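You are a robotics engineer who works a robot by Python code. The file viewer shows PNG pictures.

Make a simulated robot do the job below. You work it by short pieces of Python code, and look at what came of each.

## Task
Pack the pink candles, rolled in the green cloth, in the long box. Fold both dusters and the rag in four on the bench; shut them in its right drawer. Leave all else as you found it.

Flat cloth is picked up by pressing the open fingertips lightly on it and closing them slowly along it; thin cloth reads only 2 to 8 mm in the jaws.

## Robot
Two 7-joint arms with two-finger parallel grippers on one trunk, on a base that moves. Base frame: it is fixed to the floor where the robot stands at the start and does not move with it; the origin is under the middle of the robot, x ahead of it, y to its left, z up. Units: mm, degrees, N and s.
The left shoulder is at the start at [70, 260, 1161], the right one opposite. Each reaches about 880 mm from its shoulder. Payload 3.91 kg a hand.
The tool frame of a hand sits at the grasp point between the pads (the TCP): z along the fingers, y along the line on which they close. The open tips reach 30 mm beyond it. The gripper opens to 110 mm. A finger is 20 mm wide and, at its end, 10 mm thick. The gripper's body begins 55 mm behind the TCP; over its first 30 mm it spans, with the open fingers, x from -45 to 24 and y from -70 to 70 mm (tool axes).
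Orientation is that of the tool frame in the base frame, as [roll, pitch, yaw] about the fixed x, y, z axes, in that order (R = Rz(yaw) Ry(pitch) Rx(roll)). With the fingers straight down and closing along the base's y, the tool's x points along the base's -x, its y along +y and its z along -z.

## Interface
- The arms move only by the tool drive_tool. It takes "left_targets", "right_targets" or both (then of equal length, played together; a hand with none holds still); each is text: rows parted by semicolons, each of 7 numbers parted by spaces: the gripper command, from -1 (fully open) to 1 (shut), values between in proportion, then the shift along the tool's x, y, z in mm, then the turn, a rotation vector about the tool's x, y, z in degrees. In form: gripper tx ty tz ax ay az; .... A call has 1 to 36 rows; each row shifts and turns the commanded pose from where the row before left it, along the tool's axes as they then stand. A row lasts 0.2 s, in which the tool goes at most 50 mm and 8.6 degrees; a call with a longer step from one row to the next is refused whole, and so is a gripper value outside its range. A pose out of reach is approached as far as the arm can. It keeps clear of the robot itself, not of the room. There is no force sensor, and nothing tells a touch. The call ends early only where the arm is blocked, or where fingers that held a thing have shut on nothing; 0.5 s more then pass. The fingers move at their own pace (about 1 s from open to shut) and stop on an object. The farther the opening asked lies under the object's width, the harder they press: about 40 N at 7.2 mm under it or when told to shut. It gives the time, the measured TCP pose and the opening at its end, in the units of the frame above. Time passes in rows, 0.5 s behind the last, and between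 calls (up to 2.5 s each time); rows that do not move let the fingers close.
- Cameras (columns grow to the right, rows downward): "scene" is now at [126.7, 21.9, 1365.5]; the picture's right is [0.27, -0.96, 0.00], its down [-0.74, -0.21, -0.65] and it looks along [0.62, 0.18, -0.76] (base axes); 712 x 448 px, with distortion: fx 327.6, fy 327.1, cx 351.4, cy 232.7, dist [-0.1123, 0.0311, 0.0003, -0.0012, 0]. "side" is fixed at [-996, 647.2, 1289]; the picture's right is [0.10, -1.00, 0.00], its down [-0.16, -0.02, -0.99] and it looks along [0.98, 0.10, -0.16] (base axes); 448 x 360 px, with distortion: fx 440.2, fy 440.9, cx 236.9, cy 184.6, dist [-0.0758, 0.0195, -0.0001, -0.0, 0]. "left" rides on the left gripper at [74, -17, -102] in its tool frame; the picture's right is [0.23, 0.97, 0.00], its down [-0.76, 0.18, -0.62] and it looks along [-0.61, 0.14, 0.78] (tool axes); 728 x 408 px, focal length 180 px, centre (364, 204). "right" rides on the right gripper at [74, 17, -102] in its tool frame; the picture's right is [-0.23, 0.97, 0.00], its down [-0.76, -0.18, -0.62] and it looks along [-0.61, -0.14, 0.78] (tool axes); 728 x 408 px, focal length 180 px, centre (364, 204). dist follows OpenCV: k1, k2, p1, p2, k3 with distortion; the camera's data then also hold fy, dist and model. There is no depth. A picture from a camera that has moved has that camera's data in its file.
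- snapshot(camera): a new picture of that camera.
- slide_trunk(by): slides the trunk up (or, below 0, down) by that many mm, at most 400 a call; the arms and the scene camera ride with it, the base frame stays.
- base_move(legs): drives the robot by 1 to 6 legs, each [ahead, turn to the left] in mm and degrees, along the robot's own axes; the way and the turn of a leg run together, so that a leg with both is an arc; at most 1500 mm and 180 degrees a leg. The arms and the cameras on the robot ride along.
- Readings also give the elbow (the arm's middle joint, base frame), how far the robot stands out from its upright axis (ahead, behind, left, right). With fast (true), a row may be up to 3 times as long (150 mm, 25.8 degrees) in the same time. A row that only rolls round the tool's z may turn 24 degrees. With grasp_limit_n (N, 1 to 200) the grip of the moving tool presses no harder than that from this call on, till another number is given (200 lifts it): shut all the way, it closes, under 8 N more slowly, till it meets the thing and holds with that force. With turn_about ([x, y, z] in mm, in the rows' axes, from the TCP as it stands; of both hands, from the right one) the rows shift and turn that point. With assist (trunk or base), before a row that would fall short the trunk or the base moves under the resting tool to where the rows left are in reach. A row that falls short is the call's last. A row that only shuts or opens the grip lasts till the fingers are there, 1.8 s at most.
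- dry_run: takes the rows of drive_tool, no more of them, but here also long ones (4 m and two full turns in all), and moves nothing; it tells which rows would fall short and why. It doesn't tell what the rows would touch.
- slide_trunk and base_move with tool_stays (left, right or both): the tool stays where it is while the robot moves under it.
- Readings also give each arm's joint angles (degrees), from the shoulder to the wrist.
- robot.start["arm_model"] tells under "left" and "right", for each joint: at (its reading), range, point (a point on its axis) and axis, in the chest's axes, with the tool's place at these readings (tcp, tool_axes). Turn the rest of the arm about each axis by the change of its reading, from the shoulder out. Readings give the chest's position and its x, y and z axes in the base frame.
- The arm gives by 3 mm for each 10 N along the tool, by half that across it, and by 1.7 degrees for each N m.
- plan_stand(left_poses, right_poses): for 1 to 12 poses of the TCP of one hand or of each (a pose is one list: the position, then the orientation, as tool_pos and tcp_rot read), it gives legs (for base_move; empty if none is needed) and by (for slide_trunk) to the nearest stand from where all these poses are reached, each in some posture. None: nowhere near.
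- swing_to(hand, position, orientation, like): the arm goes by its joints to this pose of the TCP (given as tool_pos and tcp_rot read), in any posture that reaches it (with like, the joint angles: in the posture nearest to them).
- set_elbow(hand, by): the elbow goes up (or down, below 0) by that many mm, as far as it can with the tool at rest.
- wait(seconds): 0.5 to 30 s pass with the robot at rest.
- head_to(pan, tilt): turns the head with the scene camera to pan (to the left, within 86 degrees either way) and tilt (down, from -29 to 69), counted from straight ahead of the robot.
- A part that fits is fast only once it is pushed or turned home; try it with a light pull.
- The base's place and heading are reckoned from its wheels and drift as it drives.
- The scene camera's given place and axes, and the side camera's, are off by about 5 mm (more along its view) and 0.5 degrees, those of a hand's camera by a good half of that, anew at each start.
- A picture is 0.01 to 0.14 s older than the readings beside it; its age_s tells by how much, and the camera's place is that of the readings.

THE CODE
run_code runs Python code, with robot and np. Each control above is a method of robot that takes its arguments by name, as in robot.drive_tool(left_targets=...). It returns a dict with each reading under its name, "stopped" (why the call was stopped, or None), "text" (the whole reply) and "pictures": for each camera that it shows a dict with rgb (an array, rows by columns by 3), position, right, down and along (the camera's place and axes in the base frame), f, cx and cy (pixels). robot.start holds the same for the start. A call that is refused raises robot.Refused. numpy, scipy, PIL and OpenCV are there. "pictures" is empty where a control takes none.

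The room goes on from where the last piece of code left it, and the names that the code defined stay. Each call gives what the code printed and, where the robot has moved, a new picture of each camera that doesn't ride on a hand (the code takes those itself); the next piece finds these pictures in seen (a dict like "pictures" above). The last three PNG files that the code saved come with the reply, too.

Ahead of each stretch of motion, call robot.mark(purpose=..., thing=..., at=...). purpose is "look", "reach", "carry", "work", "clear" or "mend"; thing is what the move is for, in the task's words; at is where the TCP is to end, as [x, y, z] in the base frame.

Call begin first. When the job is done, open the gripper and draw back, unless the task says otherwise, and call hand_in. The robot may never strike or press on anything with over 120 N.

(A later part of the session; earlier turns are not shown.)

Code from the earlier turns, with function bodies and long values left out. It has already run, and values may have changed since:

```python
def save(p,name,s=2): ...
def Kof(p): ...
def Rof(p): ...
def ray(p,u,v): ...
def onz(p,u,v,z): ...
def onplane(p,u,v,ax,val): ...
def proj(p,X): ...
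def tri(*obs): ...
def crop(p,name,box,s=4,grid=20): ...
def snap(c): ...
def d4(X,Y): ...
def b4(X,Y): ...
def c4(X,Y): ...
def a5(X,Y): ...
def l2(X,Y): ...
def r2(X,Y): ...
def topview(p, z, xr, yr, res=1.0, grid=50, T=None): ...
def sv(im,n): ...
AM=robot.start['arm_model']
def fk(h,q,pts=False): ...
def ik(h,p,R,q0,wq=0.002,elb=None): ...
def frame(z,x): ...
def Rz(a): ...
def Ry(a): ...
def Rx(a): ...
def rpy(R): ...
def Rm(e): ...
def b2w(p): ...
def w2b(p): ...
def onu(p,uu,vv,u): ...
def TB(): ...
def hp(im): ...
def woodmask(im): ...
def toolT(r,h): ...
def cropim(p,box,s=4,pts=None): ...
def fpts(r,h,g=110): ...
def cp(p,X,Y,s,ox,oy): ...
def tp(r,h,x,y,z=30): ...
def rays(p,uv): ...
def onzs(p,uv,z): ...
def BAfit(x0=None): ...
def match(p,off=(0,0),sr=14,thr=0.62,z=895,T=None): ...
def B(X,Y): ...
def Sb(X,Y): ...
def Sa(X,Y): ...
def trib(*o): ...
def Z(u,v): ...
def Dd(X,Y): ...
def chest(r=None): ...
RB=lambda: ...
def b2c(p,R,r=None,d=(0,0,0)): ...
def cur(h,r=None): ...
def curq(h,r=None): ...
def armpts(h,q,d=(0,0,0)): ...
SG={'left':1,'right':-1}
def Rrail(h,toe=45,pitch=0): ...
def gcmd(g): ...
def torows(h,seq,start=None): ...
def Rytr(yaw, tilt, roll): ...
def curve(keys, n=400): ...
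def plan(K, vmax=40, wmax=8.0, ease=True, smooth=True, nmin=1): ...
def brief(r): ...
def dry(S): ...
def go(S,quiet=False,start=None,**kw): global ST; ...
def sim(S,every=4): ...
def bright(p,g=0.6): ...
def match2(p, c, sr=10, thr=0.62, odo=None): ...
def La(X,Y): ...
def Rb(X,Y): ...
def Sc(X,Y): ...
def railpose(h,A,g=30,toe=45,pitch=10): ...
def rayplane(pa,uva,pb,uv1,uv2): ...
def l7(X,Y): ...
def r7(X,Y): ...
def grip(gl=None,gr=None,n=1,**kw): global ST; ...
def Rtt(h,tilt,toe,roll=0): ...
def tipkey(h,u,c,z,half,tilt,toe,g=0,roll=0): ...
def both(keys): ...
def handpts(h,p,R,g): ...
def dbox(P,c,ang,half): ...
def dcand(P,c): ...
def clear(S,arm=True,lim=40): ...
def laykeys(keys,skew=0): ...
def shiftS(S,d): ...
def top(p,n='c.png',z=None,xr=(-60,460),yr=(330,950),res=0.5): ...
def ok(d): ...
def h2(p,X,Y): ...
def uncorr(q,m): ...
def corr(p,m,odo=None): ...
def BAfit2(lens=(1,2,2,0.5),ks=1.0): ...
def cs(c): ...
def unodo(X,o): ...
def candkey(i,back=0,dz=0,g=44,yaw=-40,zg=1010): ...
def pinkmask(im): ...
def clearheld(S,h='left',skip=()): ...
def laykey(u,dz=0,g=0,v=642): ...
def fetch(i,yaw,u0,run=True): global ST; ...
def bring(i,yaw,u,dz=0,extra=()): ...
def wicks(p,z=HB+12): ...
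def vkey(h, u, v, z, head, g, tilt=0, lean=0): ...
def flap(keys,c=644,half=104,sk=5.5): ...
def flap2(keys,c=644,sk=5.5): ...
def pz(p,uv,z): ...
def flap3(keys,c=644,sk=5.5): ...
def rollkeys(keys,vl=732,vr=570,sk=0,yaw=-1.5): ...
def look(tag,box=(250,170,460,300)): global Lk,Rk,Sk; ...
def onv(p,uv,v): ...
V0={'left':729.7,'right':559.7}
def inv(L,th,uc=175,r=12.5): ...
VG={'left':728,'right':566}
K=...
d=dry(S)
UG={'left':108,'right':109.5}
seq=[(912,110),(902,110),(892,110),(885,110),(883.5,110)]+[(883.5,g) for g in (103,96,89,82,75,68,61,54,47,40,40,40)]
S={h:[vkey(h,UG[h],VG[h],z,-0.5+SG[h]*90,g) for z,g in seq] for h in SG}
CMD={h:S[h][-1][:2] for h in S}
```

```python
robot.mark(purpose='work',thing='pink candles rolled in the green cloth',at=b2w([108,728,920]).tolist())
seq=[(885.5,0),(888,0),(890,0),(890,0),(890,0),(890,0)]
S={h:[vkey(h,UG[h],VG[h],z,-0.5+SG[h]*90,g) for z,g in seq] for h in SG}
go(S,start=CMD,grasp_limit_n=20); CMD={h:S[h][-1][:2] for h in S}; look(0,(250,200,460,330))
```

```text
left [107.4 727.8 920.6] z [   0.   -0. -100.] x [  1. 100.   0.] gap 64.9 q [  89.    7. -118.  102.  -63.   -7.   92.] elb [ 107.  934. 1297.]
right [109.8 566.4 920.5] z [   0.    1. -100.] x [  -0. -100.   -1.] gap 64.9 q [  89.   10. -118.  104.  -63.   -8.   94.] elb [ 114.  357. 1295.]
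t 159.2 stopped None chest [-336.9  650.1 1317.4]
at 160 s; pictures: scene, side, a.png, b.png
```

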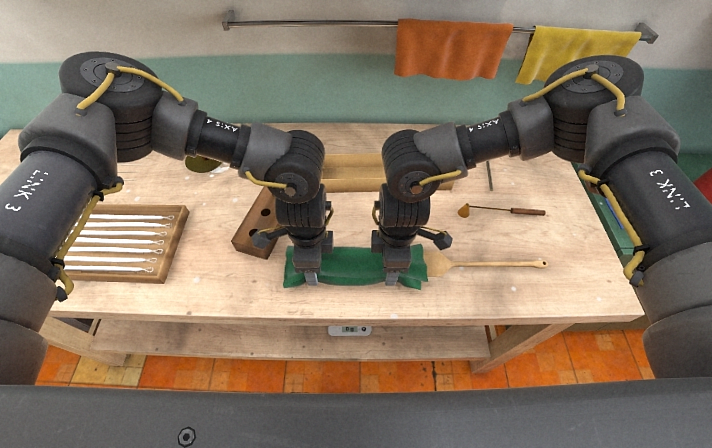

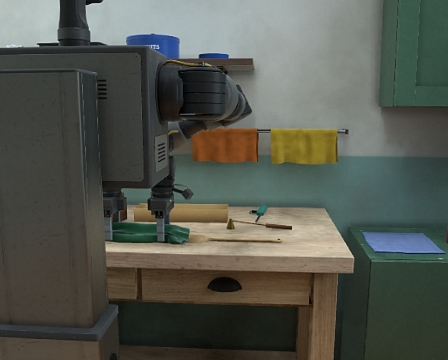

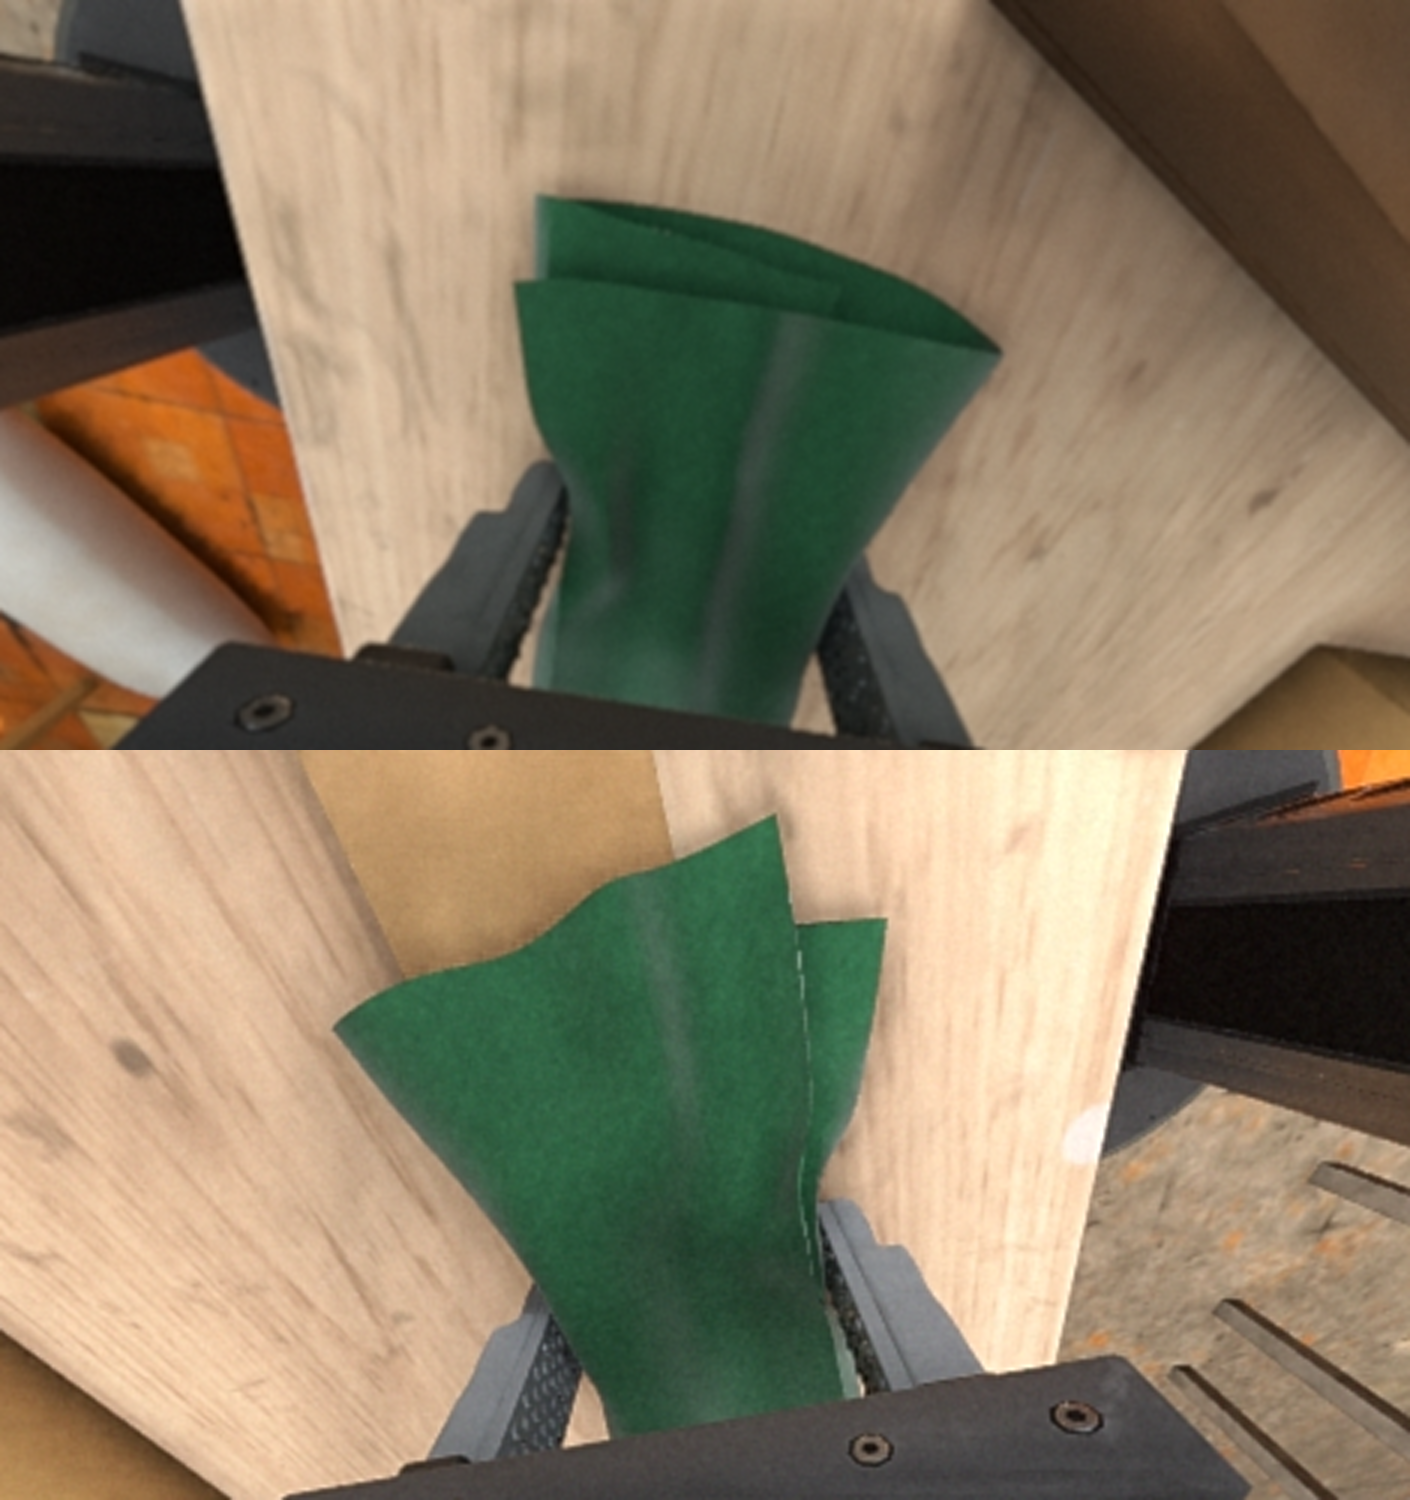

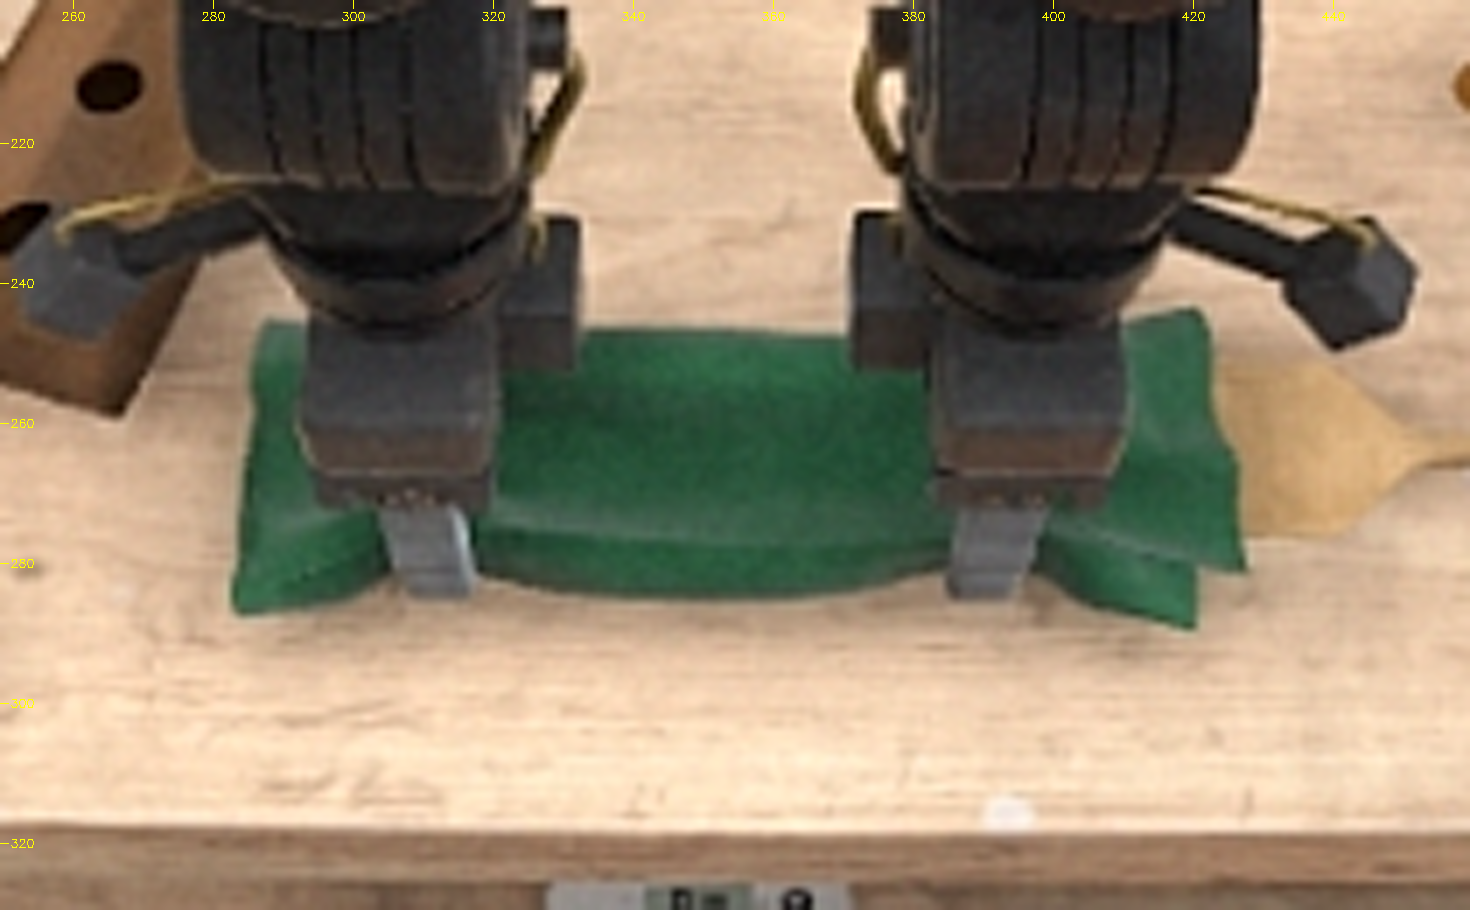

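```python
seq=[(892.5,0),(895,0),(897,0),(897,0),(897,0),(897,0)]
S={h:[vkey(h,UG[h],VG[h],z,-0.5+SG[h]*90,g) for z,g in seq] for h in SG}
go(S,start=CMD,grasp_limit_n=20); CMD={h:S[h][-1][:2] for h in S}; look(0,(250,200,460,330))
sd=cs('side'); crop(sd,'c.png',(95,195,225,265),10)
```

```text
left [108.  727.6 927.3] z [   1.    0. -100.] x [  1. 100.   0.] gap 44.0 q [  90.    7. -117.  103.  -63.   -6.   93.] elb [ 107.  934. 1302.]
right [109.7 566.3 927.5] z [   0.    1. -100.] x [  -0. -100.   -1.] gap 44.0 q [  90.   10. -117.  105.  -64.   -7.   94.] elb [ 114.  356. 1300.]
t 162.9 stopped None chest [-336.7  650.1 1317.4]
at 163 s; pictures: scene, side, a.png, b.png, c.png
```

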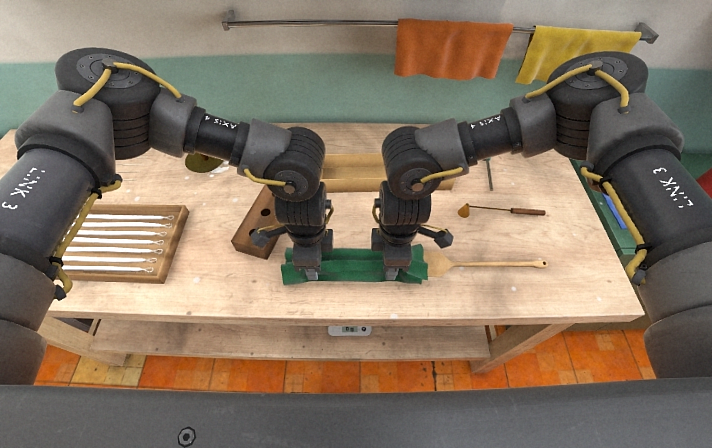

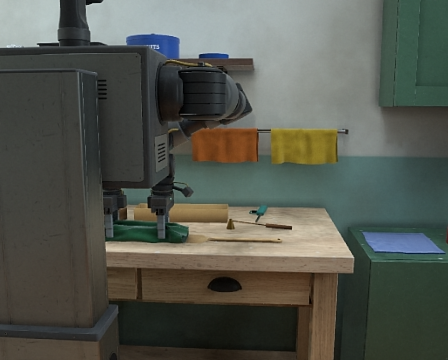

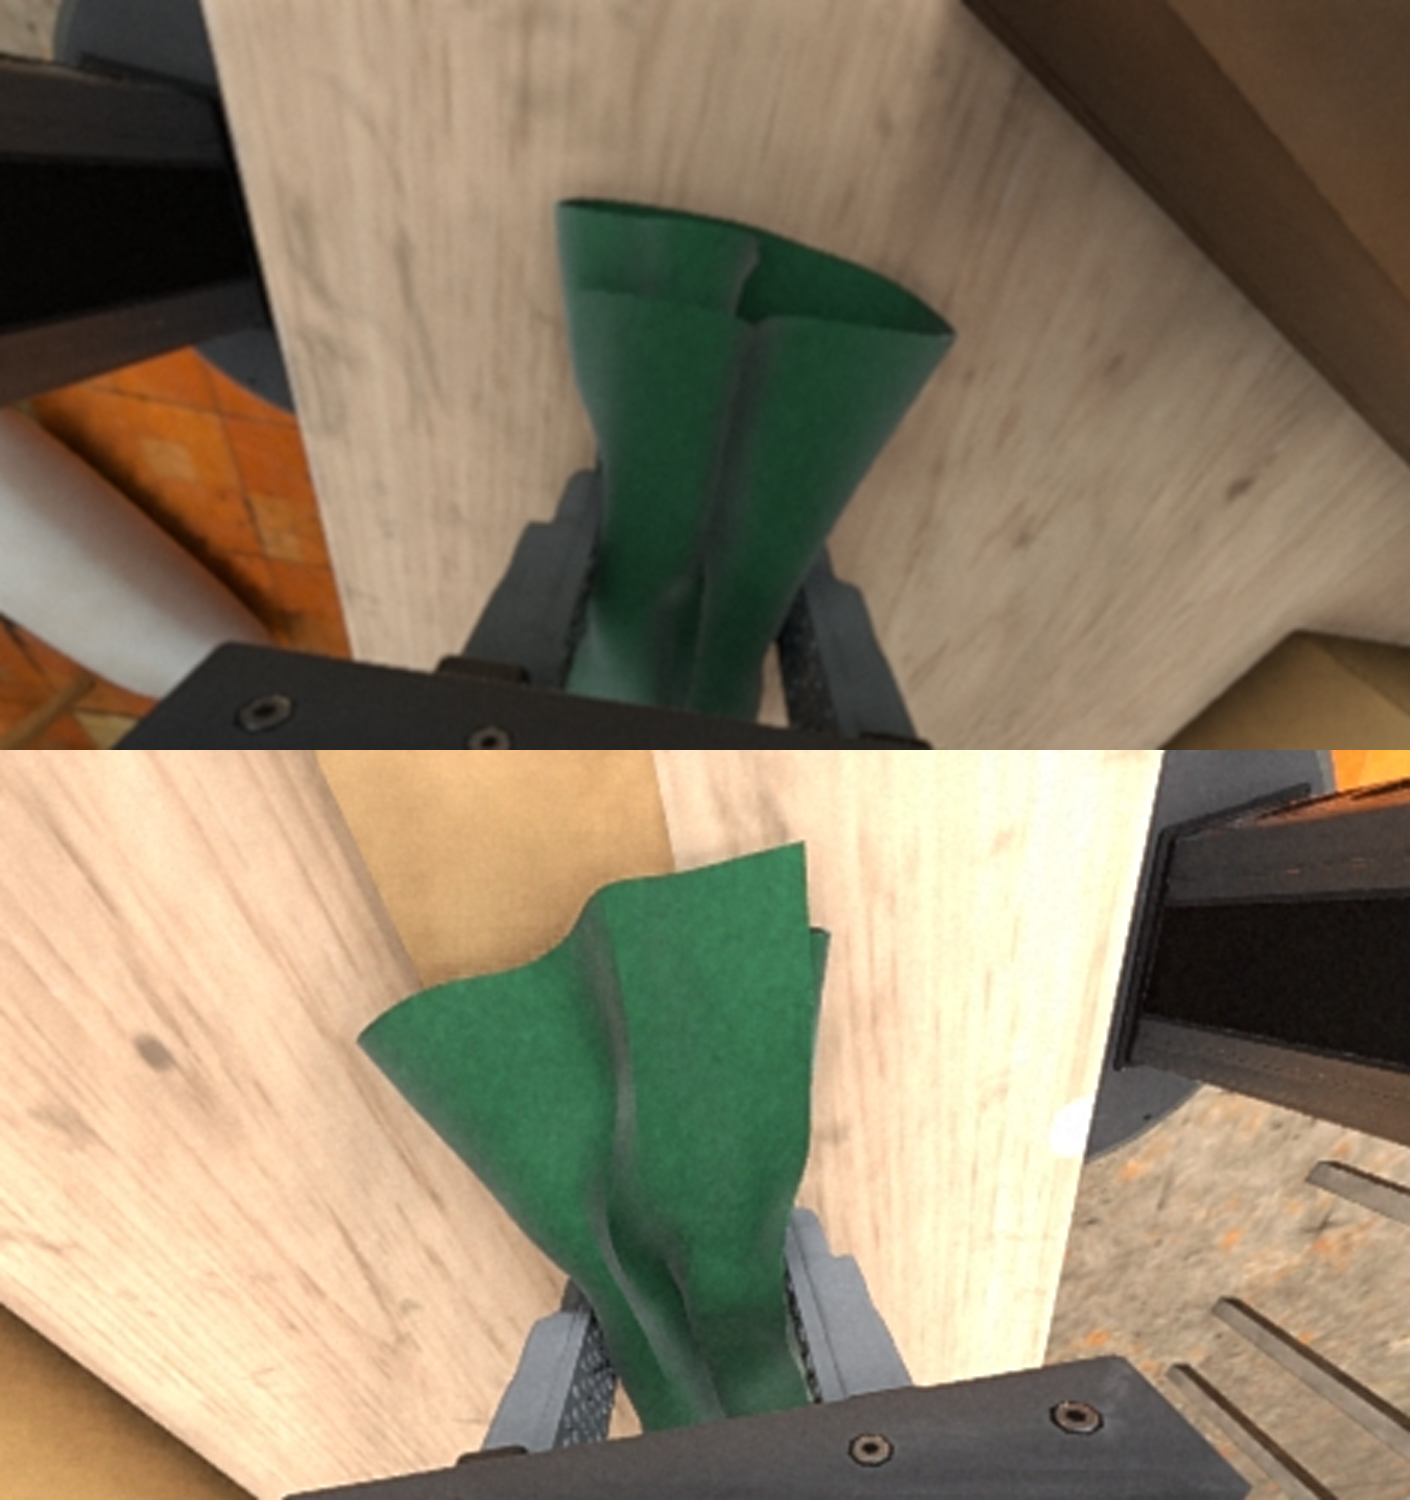

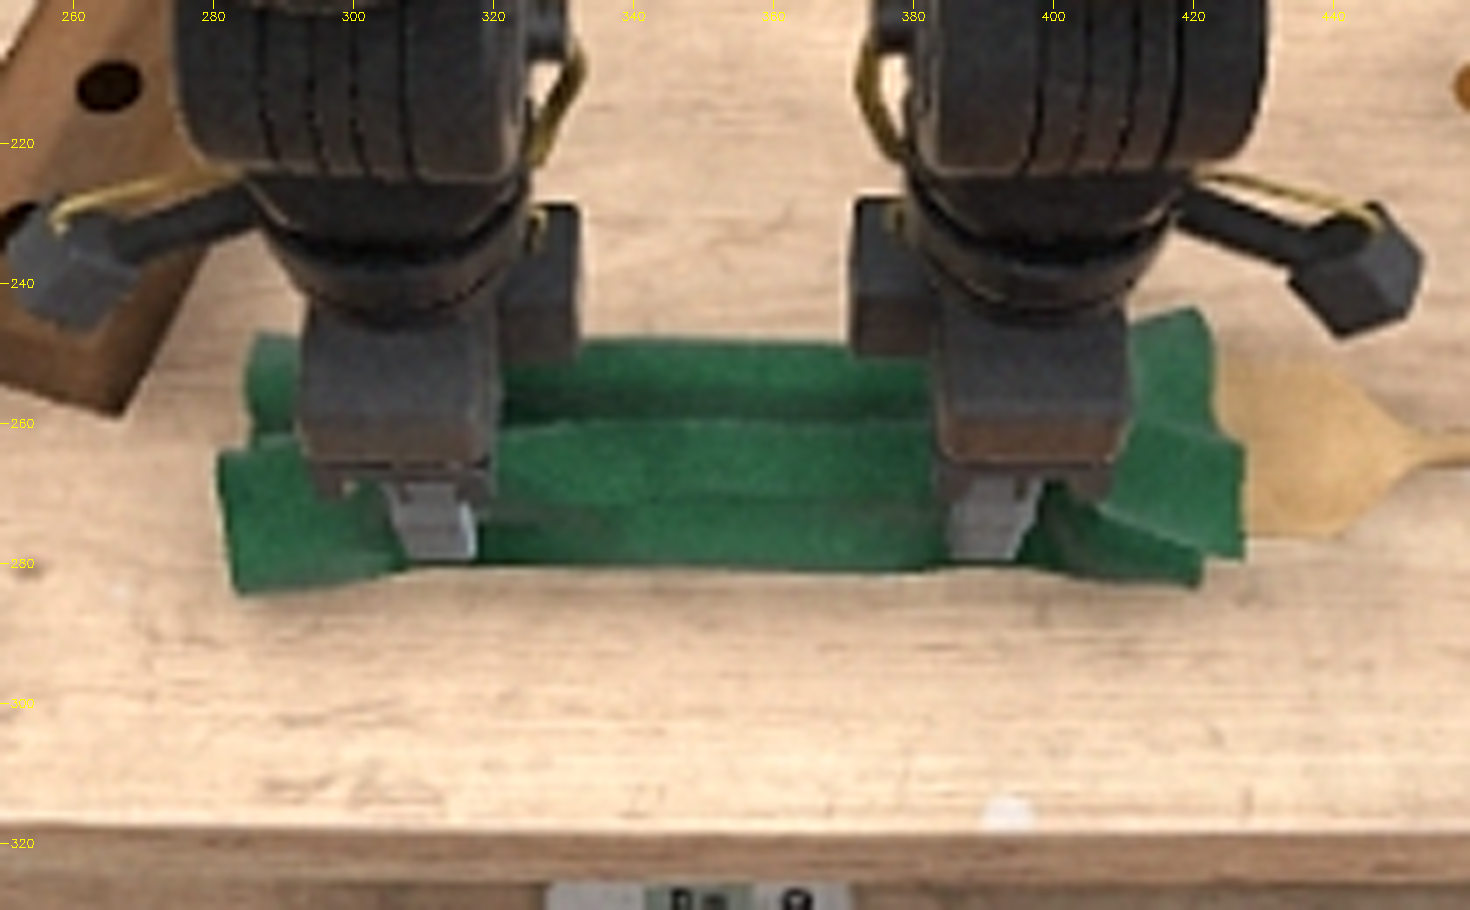

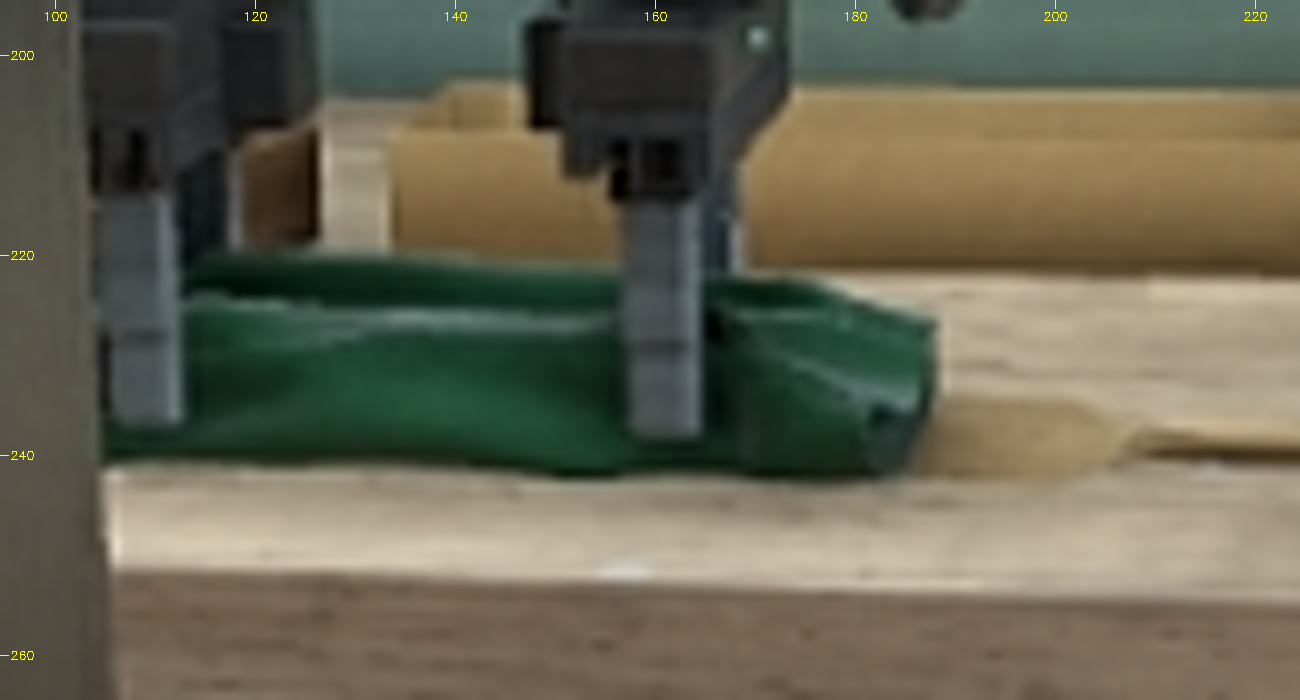

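```python
def s2c(p,R,st):
    # st=(u,v,z,heading in bench frame)
    A=Rz(st[3]); return A.T@(np.array(p,float)-np.array(st[:3],float)),A.T@R
def wristd(h,p,R,st):
    pc,Rc=s2c(p,R,st); q,e1,e2=ik(h,pc,Rc,curq(h)); return round(e1,1),q.round()
t,Rt,P,A=fk('left',curq('left'),True); print(P.round(),t.round(),AM['left']['range'])
for st in [(-271,650,1317,1),(-255,650,1317,1),(-271,650,1260,1),(-255,648,1260,-6),(-255,648,1200,-6),(-255,648,1200,0),(-255,560,1260,0)]:
    print(st)
    for h,u,v in(('left',378.9,642.6),('right',385.5,481.3)):
        p,R,g=vkey(h,u,v,899,2.4+SG[h]*90,44); print('  box',h,wristd(h,p,R,st))
    for h,v in(('left',520),('right',306)):
        for toe in(45,30):
            p,R,g=railpose(h,[562,v,1090],toe=toe); print('  rail',h,toe,wristd(h,p,R,st))
```

```text
[[  70.  188.    0.]
 [  70.  260.    0.]
 [ 183.  273.   -0.]
 [ 449.  277.  -16.]
 [ 453.   69. -123.]
 [ 444.   70. -200.]
 [ 445.   70. -255.]] [ 446.   70. -390.] [[-66.0, 170.0], [-23.0, 147.0], [-147.0, 147.0], [2.0, 144.0], [-84.0, 84.0], [-115.0, 115.0], [-172.0, 172.0]]
(-271, 650, 1317, 1)
  box left (np.float64(6.1), array([  84.,  -23., -147.,   26.,  -50.,   43.,   71.]))
  box right (np.float64(0.0), array([  91.,    4., -135.,   53.,  -52.,   26.,   56.]))
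  rail left 45 (np.float64(0.0), array([  79.,  -12., -132.,   27.,   19.,    0.,  -61.]))
  rail left 30 (np.float64(0.0), array([  81.,  -13., -123.,   37.,    8.,  -21.,  -66.]))
  rail right 45 (np.float64(0.0), array([  75.,   33., -124.,   27.,   44.,   37.,  -61.]))
  rail right 30 (np.float64(0.0), array([  87.,   40., -135.,   59.,   34.,    5.,  -70.]))
(-255, 650, 1317, 1)
  box left (np.float64(1.1), array([  86.,  -23., -147.,   30.,  -50.,   42.,   73.]))
  box right (np.float64(0.0), array([  92.,    7., -132.,   59.,  -53.,   22.,   58.]))
  rail left 45 (np.float64(0.0), array([  83.,   -9., -135.,   39.,   21.,   -7.,  -60.]))
  rail left 30 (np.float64(0.0), array([  85.,  -12., -131.,   46.,    8.,  -27.,  -58.]))
  rail right 45 (np.float64(0.0), array([  80.,   37., -135.,   37.,   49.,   28.,  -59.]))
  rail right 30 (np.float64(0.0), array([  88.,   43., -135.,   65.,   34.,    3.,  -73.]))
(-271, 650, 1260, 1)
  box left (np.float64(1.8), array([  92.,  -23., -147.,   31.,  -51.,   47.,   72.]))
  box right (np.float64(0.0), array([  98.,    6., -133.,   59.,  -56.,   27.,   57.]))
  rail left 45 (np.float64(0.0), array([  89.,   -9., -135.,   39.,   17.,   -5.,  -55.]))
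  rail left 30 (np.float64(0.0), array([  91.,  -12., -130.,   46.,    4.,  -24.,  -54.]))
  rail right 45 (np.float64(0.0), array([  87.,   37., -135.,   40.,   44.,   30.,  -59.]))
  rail right 30 (np.float64(0.0), array([  95.,   43., -135.,   66.,   29.,    4.,  -71.]))
(-255, 648, 1260, -6)
  box left (np.float64(0.0), array([  96.,   -6., -128.,   54.,  -60.,   26.,   74.]))
  box right (np.float64(0.0), array([  96.,   -5., -135.,   51.,  -55.,   32.,   55.]))
  rail left 45 (np.float64(0.0), array([  95.,    4., -135.,   62.,   19.,  -18.,  -60.]))
  rail left 30 (np.float64(0.0), array([  98.,   -1., -135.,   66.,    4.,  -37.,  -48.]))
  rail right 45 (np.float64(0.0), array([  83.,   26., -133.,   30.,   44.,   34.,  -55.]))
  rail right 30 (np.float64(0.0), array([  94.,   33., -135.,   61.,   29.,    5.,  -68.]))
(-255, 648, 1200, -6)
  box left (np.float64(0.0), array([ 102.,   -5., -125.,   58.,  -64.,   29.,   74.]))
  box right (np.float64(0.0), array([ 104.,   -4., -135.,   56.,  -57.,   36.,   57.]))
  rail left 45 (np.float64(0.0), array([ 103.,    5., -135.,   66.,   15.,  -18.,  -56.]))
  rail left 30 (np.float64(0.0), array([ 106.,   -1., -135.,   70.,   -1.,  -35.,  -42.]))
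  rail right 45 (np.float64(0.0), array([  93.,   29., -135.,   41.,   39.,   32.,  -57.]))
  rail right 30 (np.float64(0.0), array([ 101.,   34., -135.,   65.,   24.,    5.,  -67.]))
(-255, 648, 1200, 0)
  box left (np.float64(0.0), array([ 101.,  -17., -135.,   46.,  -59.,   40.,   72.]))
  box right (np.float64(0.0), array([ 104.,    8., -128.,   66.,  -62.,   27.,   58.]))
  rail left 45 (np.float64(0.0), array([ 100.,   -4., -135.,   55.,   15.,  -12.,  -53.]))
  rail left 30 (np.float64(0.0), array([ 104.,  -10., -135.,   60.,   -1.,  -29.,  -41.]))
  rail right 45 (np.float64(0.0), array([  98.,   42., -135.,   55.,   34.,   28.,  -65.]))
  rail right 30 (np.float64(0.0), array([ 104.,   45., -135.,   74.,   22.,    3.,  -72.]))
(-255, 560, 1260, 0)
  box left (np.float64(0.0), array([  96.,   -3., -129.,   57.,  -59.,   26.,   68.]))
  box right (np.float64(0.0), array([  97.,   -5., -133.,   54.,  -56.,   30.,   64.]))
  rail left 45 (np.float64(0.0), array([  95.,    7., -135.,   62.,   23.,  -11.,  -63.]))
  rail left 30 (np.float64(0.0), array([  98.,    2., -135.,   69.,   12.,  -32.,  -55.]))
  rail right 45 (np.float64(0.0), array([  93.,   36., -135.,   62.,   33.,   15.,  -71.]))
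  rail right 30 (np.float64(0.0), array([  97.,   37., -135.,   77.,   26.,   -9.,  -74.]))
at 163 s; pictures: none, as the robot has not moved
```

```python
for st in [(-270,647,1317,-5),(-270,647,1300,-5)]:
    print(st)
    for h,u,v in(('left',378.9,642.6),('right',385.5,481.3)):
        p,R,g=vkey(h,u,v,899,2.4+SG[h]*90,44); print('  box',h,wristd(h,p,R,st))
    for h,v in(('left',520),('right',306)):
        for toe in(45,35):
            p,R,g=railpose(h,[562,v,1090],toe=toe); print('  rail',h,toe,wristd(h,p,R,st))
robot.mark(purpose='carry',thing='pink candles rolled in the green cloth',at=b2w([379,643,929]).tolist())
seq=[(0,902),(0,911),(1,924),(4,940),(10,955),(18,966),(26,972),(30,973)]
S={h:[vkey(h,UG[h]+du,VG[h],z,-0.5+SG[h]*90,0) for du,z in seq] for h in SG}
clear(S)
go(S,start=CMD,grasp_limit_n=20); CMD={h:S[h][-1][:2] for h in S}; look(0,(250,190,460,320))
sd=cs('side'); crop(sd,'c.png',(95,175,225,255),10)
```

```text
(-270, 647, 1317, -5)
  box left (np.float64(0.0), array([  86.,  -13., -135.,   35.,  -58.,   32.,   67.]))
  box right (np.float64(0.0), array([  85.,   -9., -135.,   30.,  -59.,   34.,   44.]))
  rail left 45 (np.float64(0.0), array([  86.,   -0., -135.,   47.,   22.,  -12.,  -61.]))
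  rail left 35 (np.float64(0.0), array([  88.,   -2., -135.,   52.,   14.,  -26.,  -57.]))
  rail right 45 (np.float64(0.0), array([  73.,   22., -102.,   18.,   20.,   51.,  -83.]))
  rail right 35 (np.float64(0.0), array([  82.,   27., -135.,   39.,   39.,   17.,  -61.]))
(-270, 647, 1300, -5)
  box left (np.float64(0.0), array([  89.,  -12., -135.,   40.,  -57.,   33.,   69.]))
  box right (np.float64(0.0), array([  88.,   -8., -135.,   36.,  -58.,   34.,   47.]))
  rail left 45 (np.float64(0.0), array([  88.,    1., -135.,   50.,   21.,  -13.,  -61.]))
  rail left 35 (np.float64(0.0), array([  90.,   -2., -135.,   55.,   13.,  -27.,  -56.]))
  rail right 45 (np.float64(0.0), array([  75.,   24., -109.,   21.,   27.,   48.,  -75.]))
  rail right 35 (np.float64(0.0), array([  85.,   28., -135.,   43.,   37.,   16.,  -63.]))
left {'bench': (22.1, 0)} ikerr 0.0 qmin [  90.    7. -117.  102.  -67.   -6.   92.] qmax [  98.    8. -113.  106.  -64.    3.   95.]
right {'bench': (22.1, 0)} ikerr 0.0 qmin [  90.   10. -117.  104.  -67.   -7.   93.] qmax [  98.   11. -113.  108.  -64.    2.   97.]
left [ 138.1  728.1 1003.5] z [   1.    0. -100.] x [  1. 100.   0.] gap 44.0 q [  98.    8. -113.  103.  -67.    3.   92.] elb [ 105.  942. 1360.]
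right [ 140.   566.8 1003.7] z [   0.    1. -100.] x [  -0. -100.   -1.] gap 43.8 q [  98.   12. -113.  105.  -67.    2.   93.] elb [ 112.  350. 1359.]
t 164.9 stopped None chest [-336.1  650.3 1318. ]
at 167 s; pictures: scene, side, a.png, b.png, c.png
```

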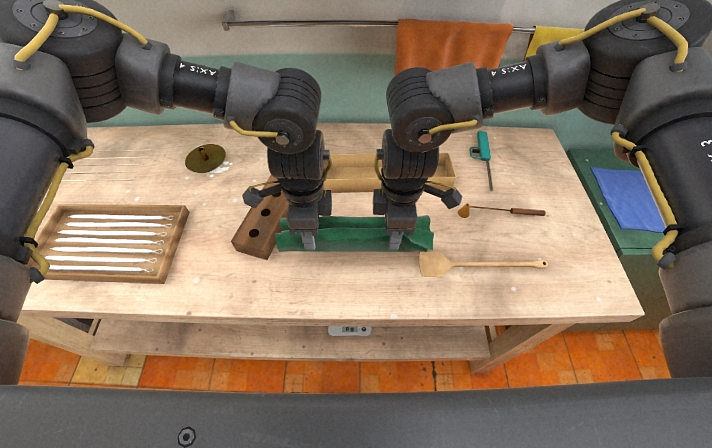

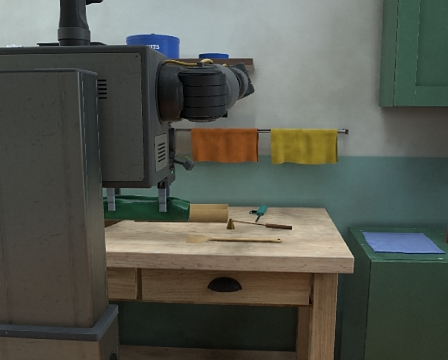

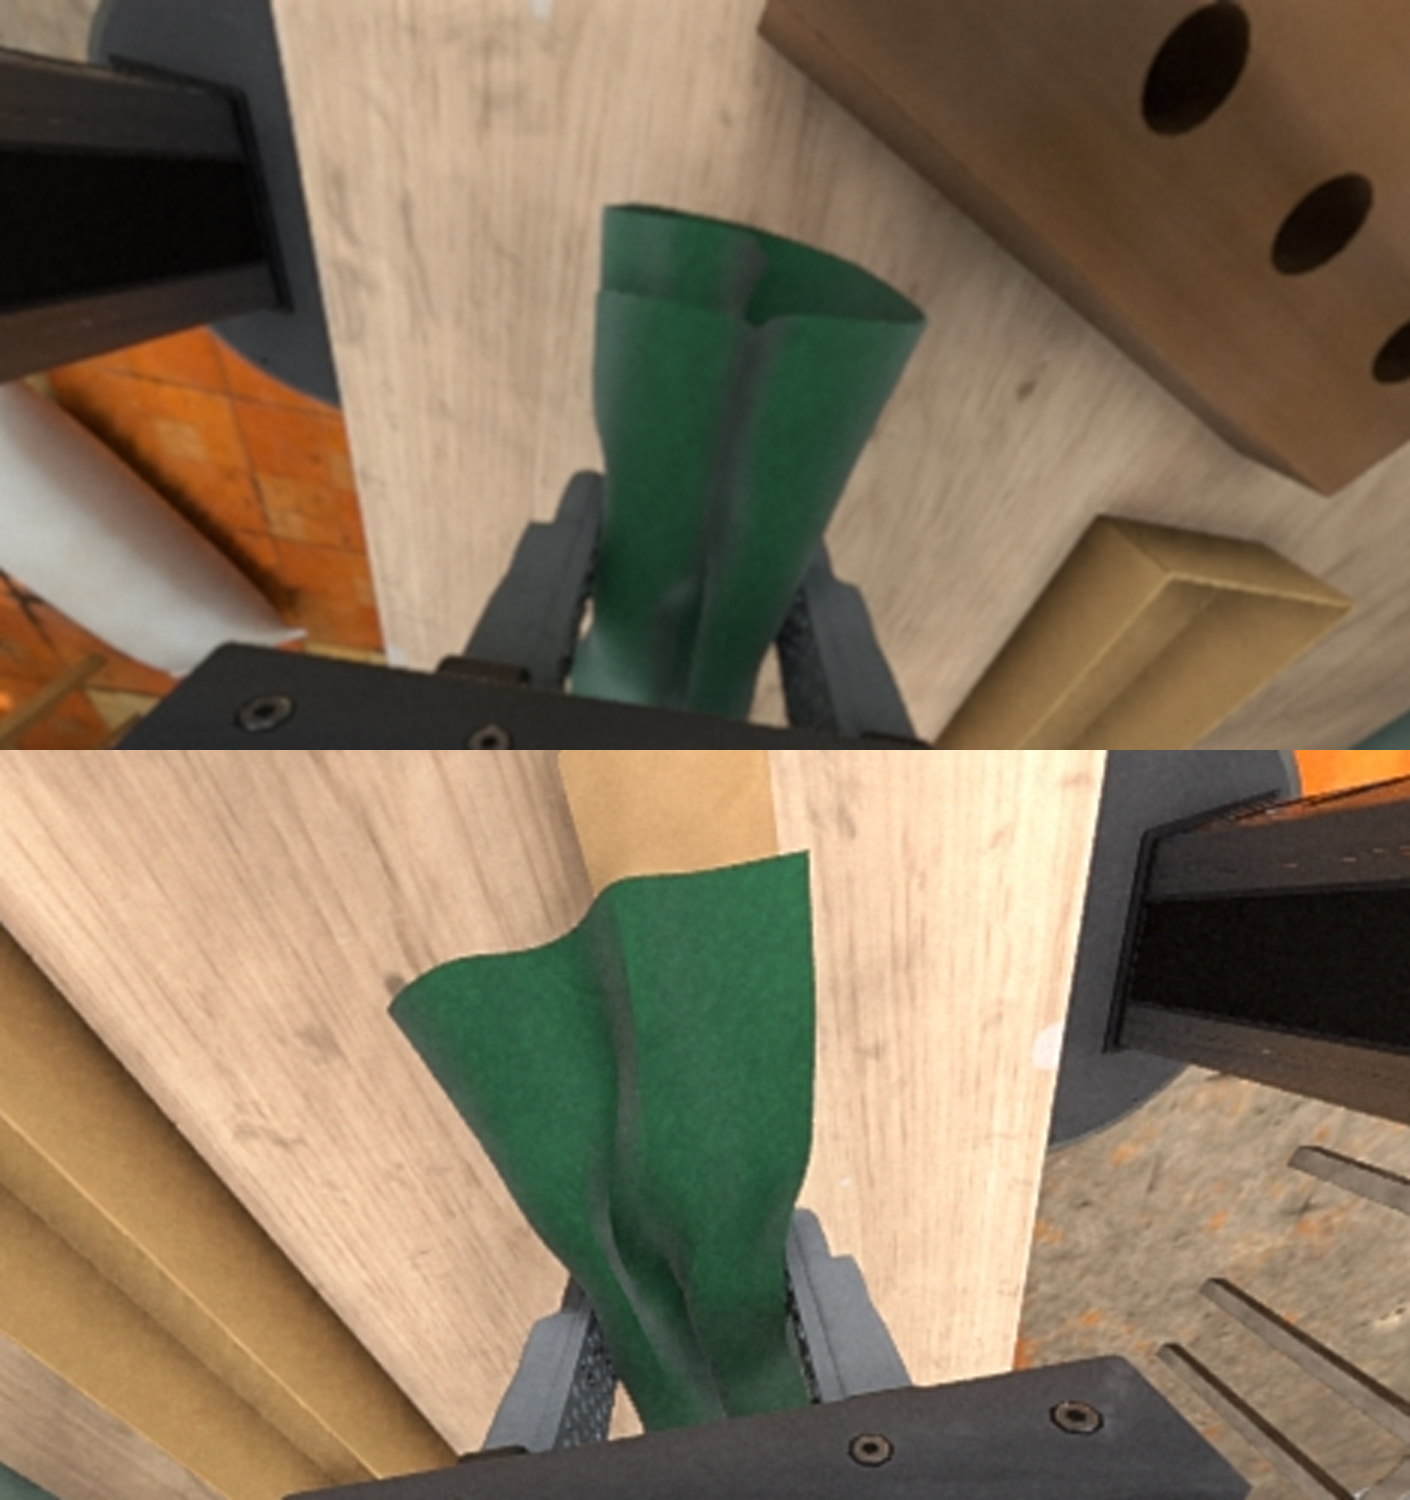

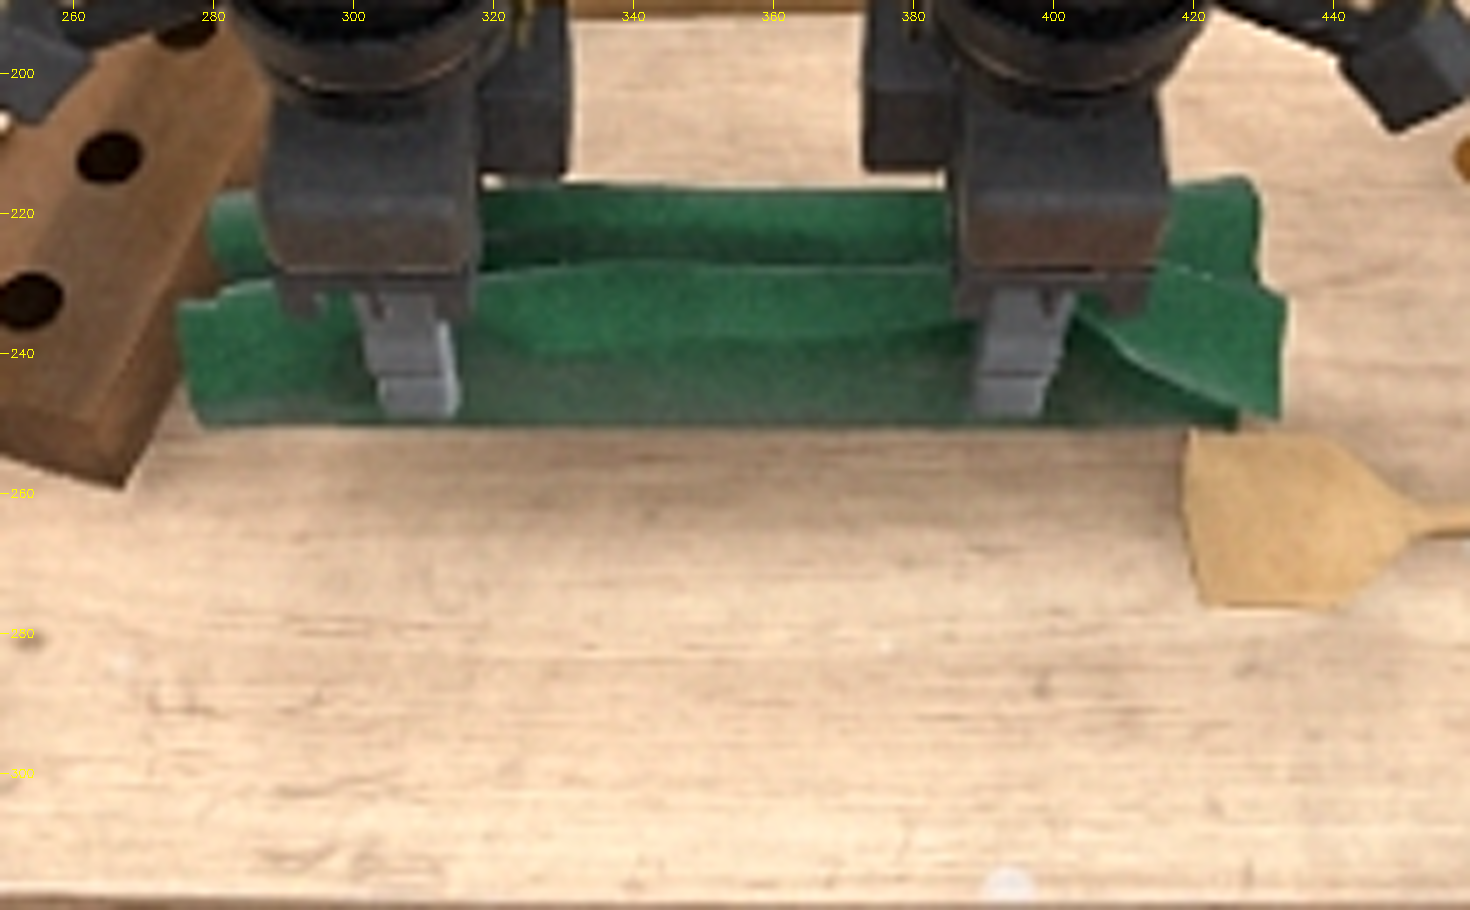

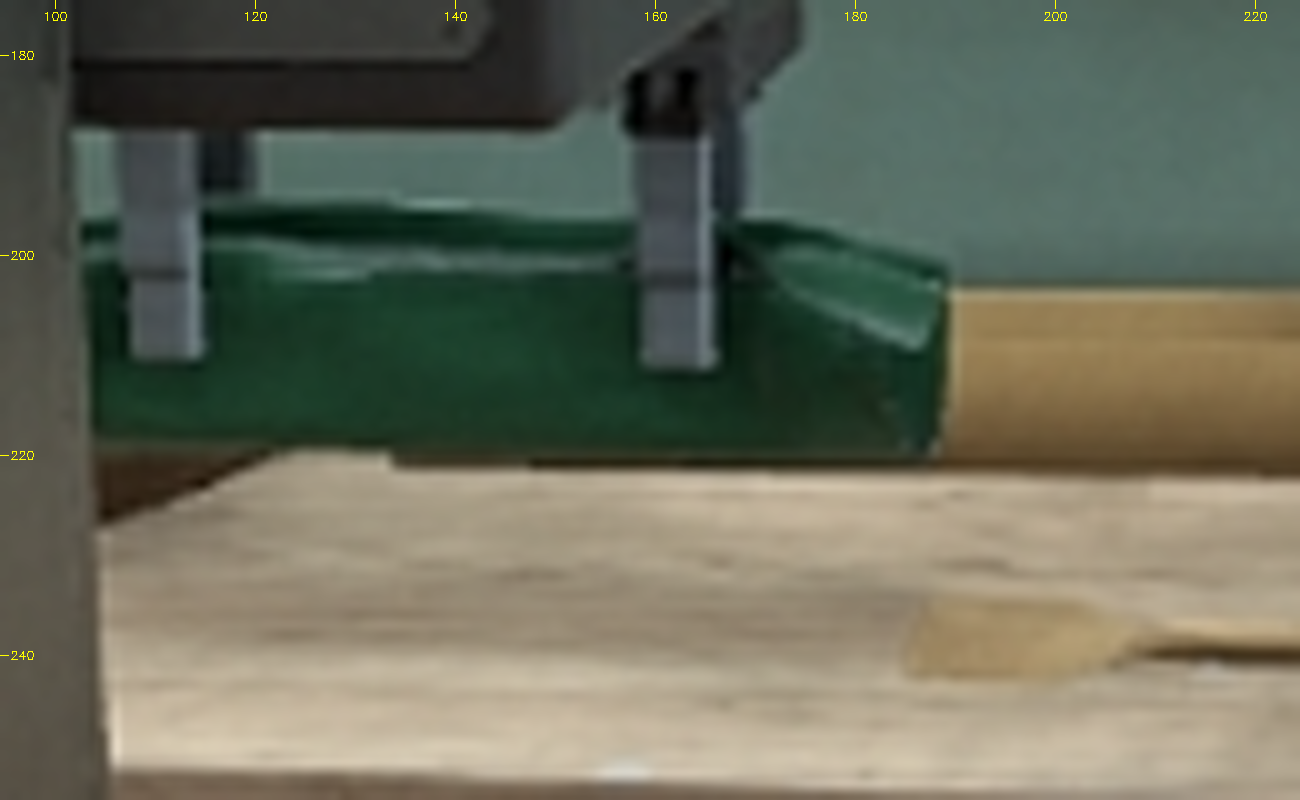

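```python
ST=robot.base_move(legs=[[66,-5.5]]); brief(ST); print(ST['robot x, y, heading'],ST['stands out'])
Sk=cs('scene'); Lk=cs('left'); Rk=cs('right')
for p,c in((Sk,'scene'),(Lk,'left'),(Rk,'right')): 
    try: match2(p['raw'],c)
    except Exception as e: print(e)
sv(np.vstack([topview(Sk,928,(300,460),(340,780),0.35,20,TB()),topview(Lk,928,(300,460),(340,780),0.35,20,TB()),topview(Rk,928,(300,460),(340,780),0.35,20,TB())]),'a.png')
```

```text
left [ 207.9  679.1 1003.7] z [   1.    0. -100.] x [10. 99.  0.] gap 44.0 q [  98.    8. -113.  103.  -67.    3.   92.] elb [ 198.  895. 1360.]
right [ 194.4  518.5 1004. ] z [   0.    1. -100.] x [ -10. -100.   -1.] gap 43.8 q [  98.   12. -113.  105.  -67.    2.   93.] elb [ 146.  305. 1359.]
t 172.1 stopped None chest [-271.7  648.8 1318. ]
[-96.3, 1070.1, -2.1] [530.0, 280.0, 350.0, 370.0]
scene 250 [-0.7  0.4] [0.4 0.9]
left 24 [-1.4 -0.9] [0.7 0.6]
right 18 [1.1 0.9] [0.4 0.6]
at 172 s; pictures: scene, side, a.png
```

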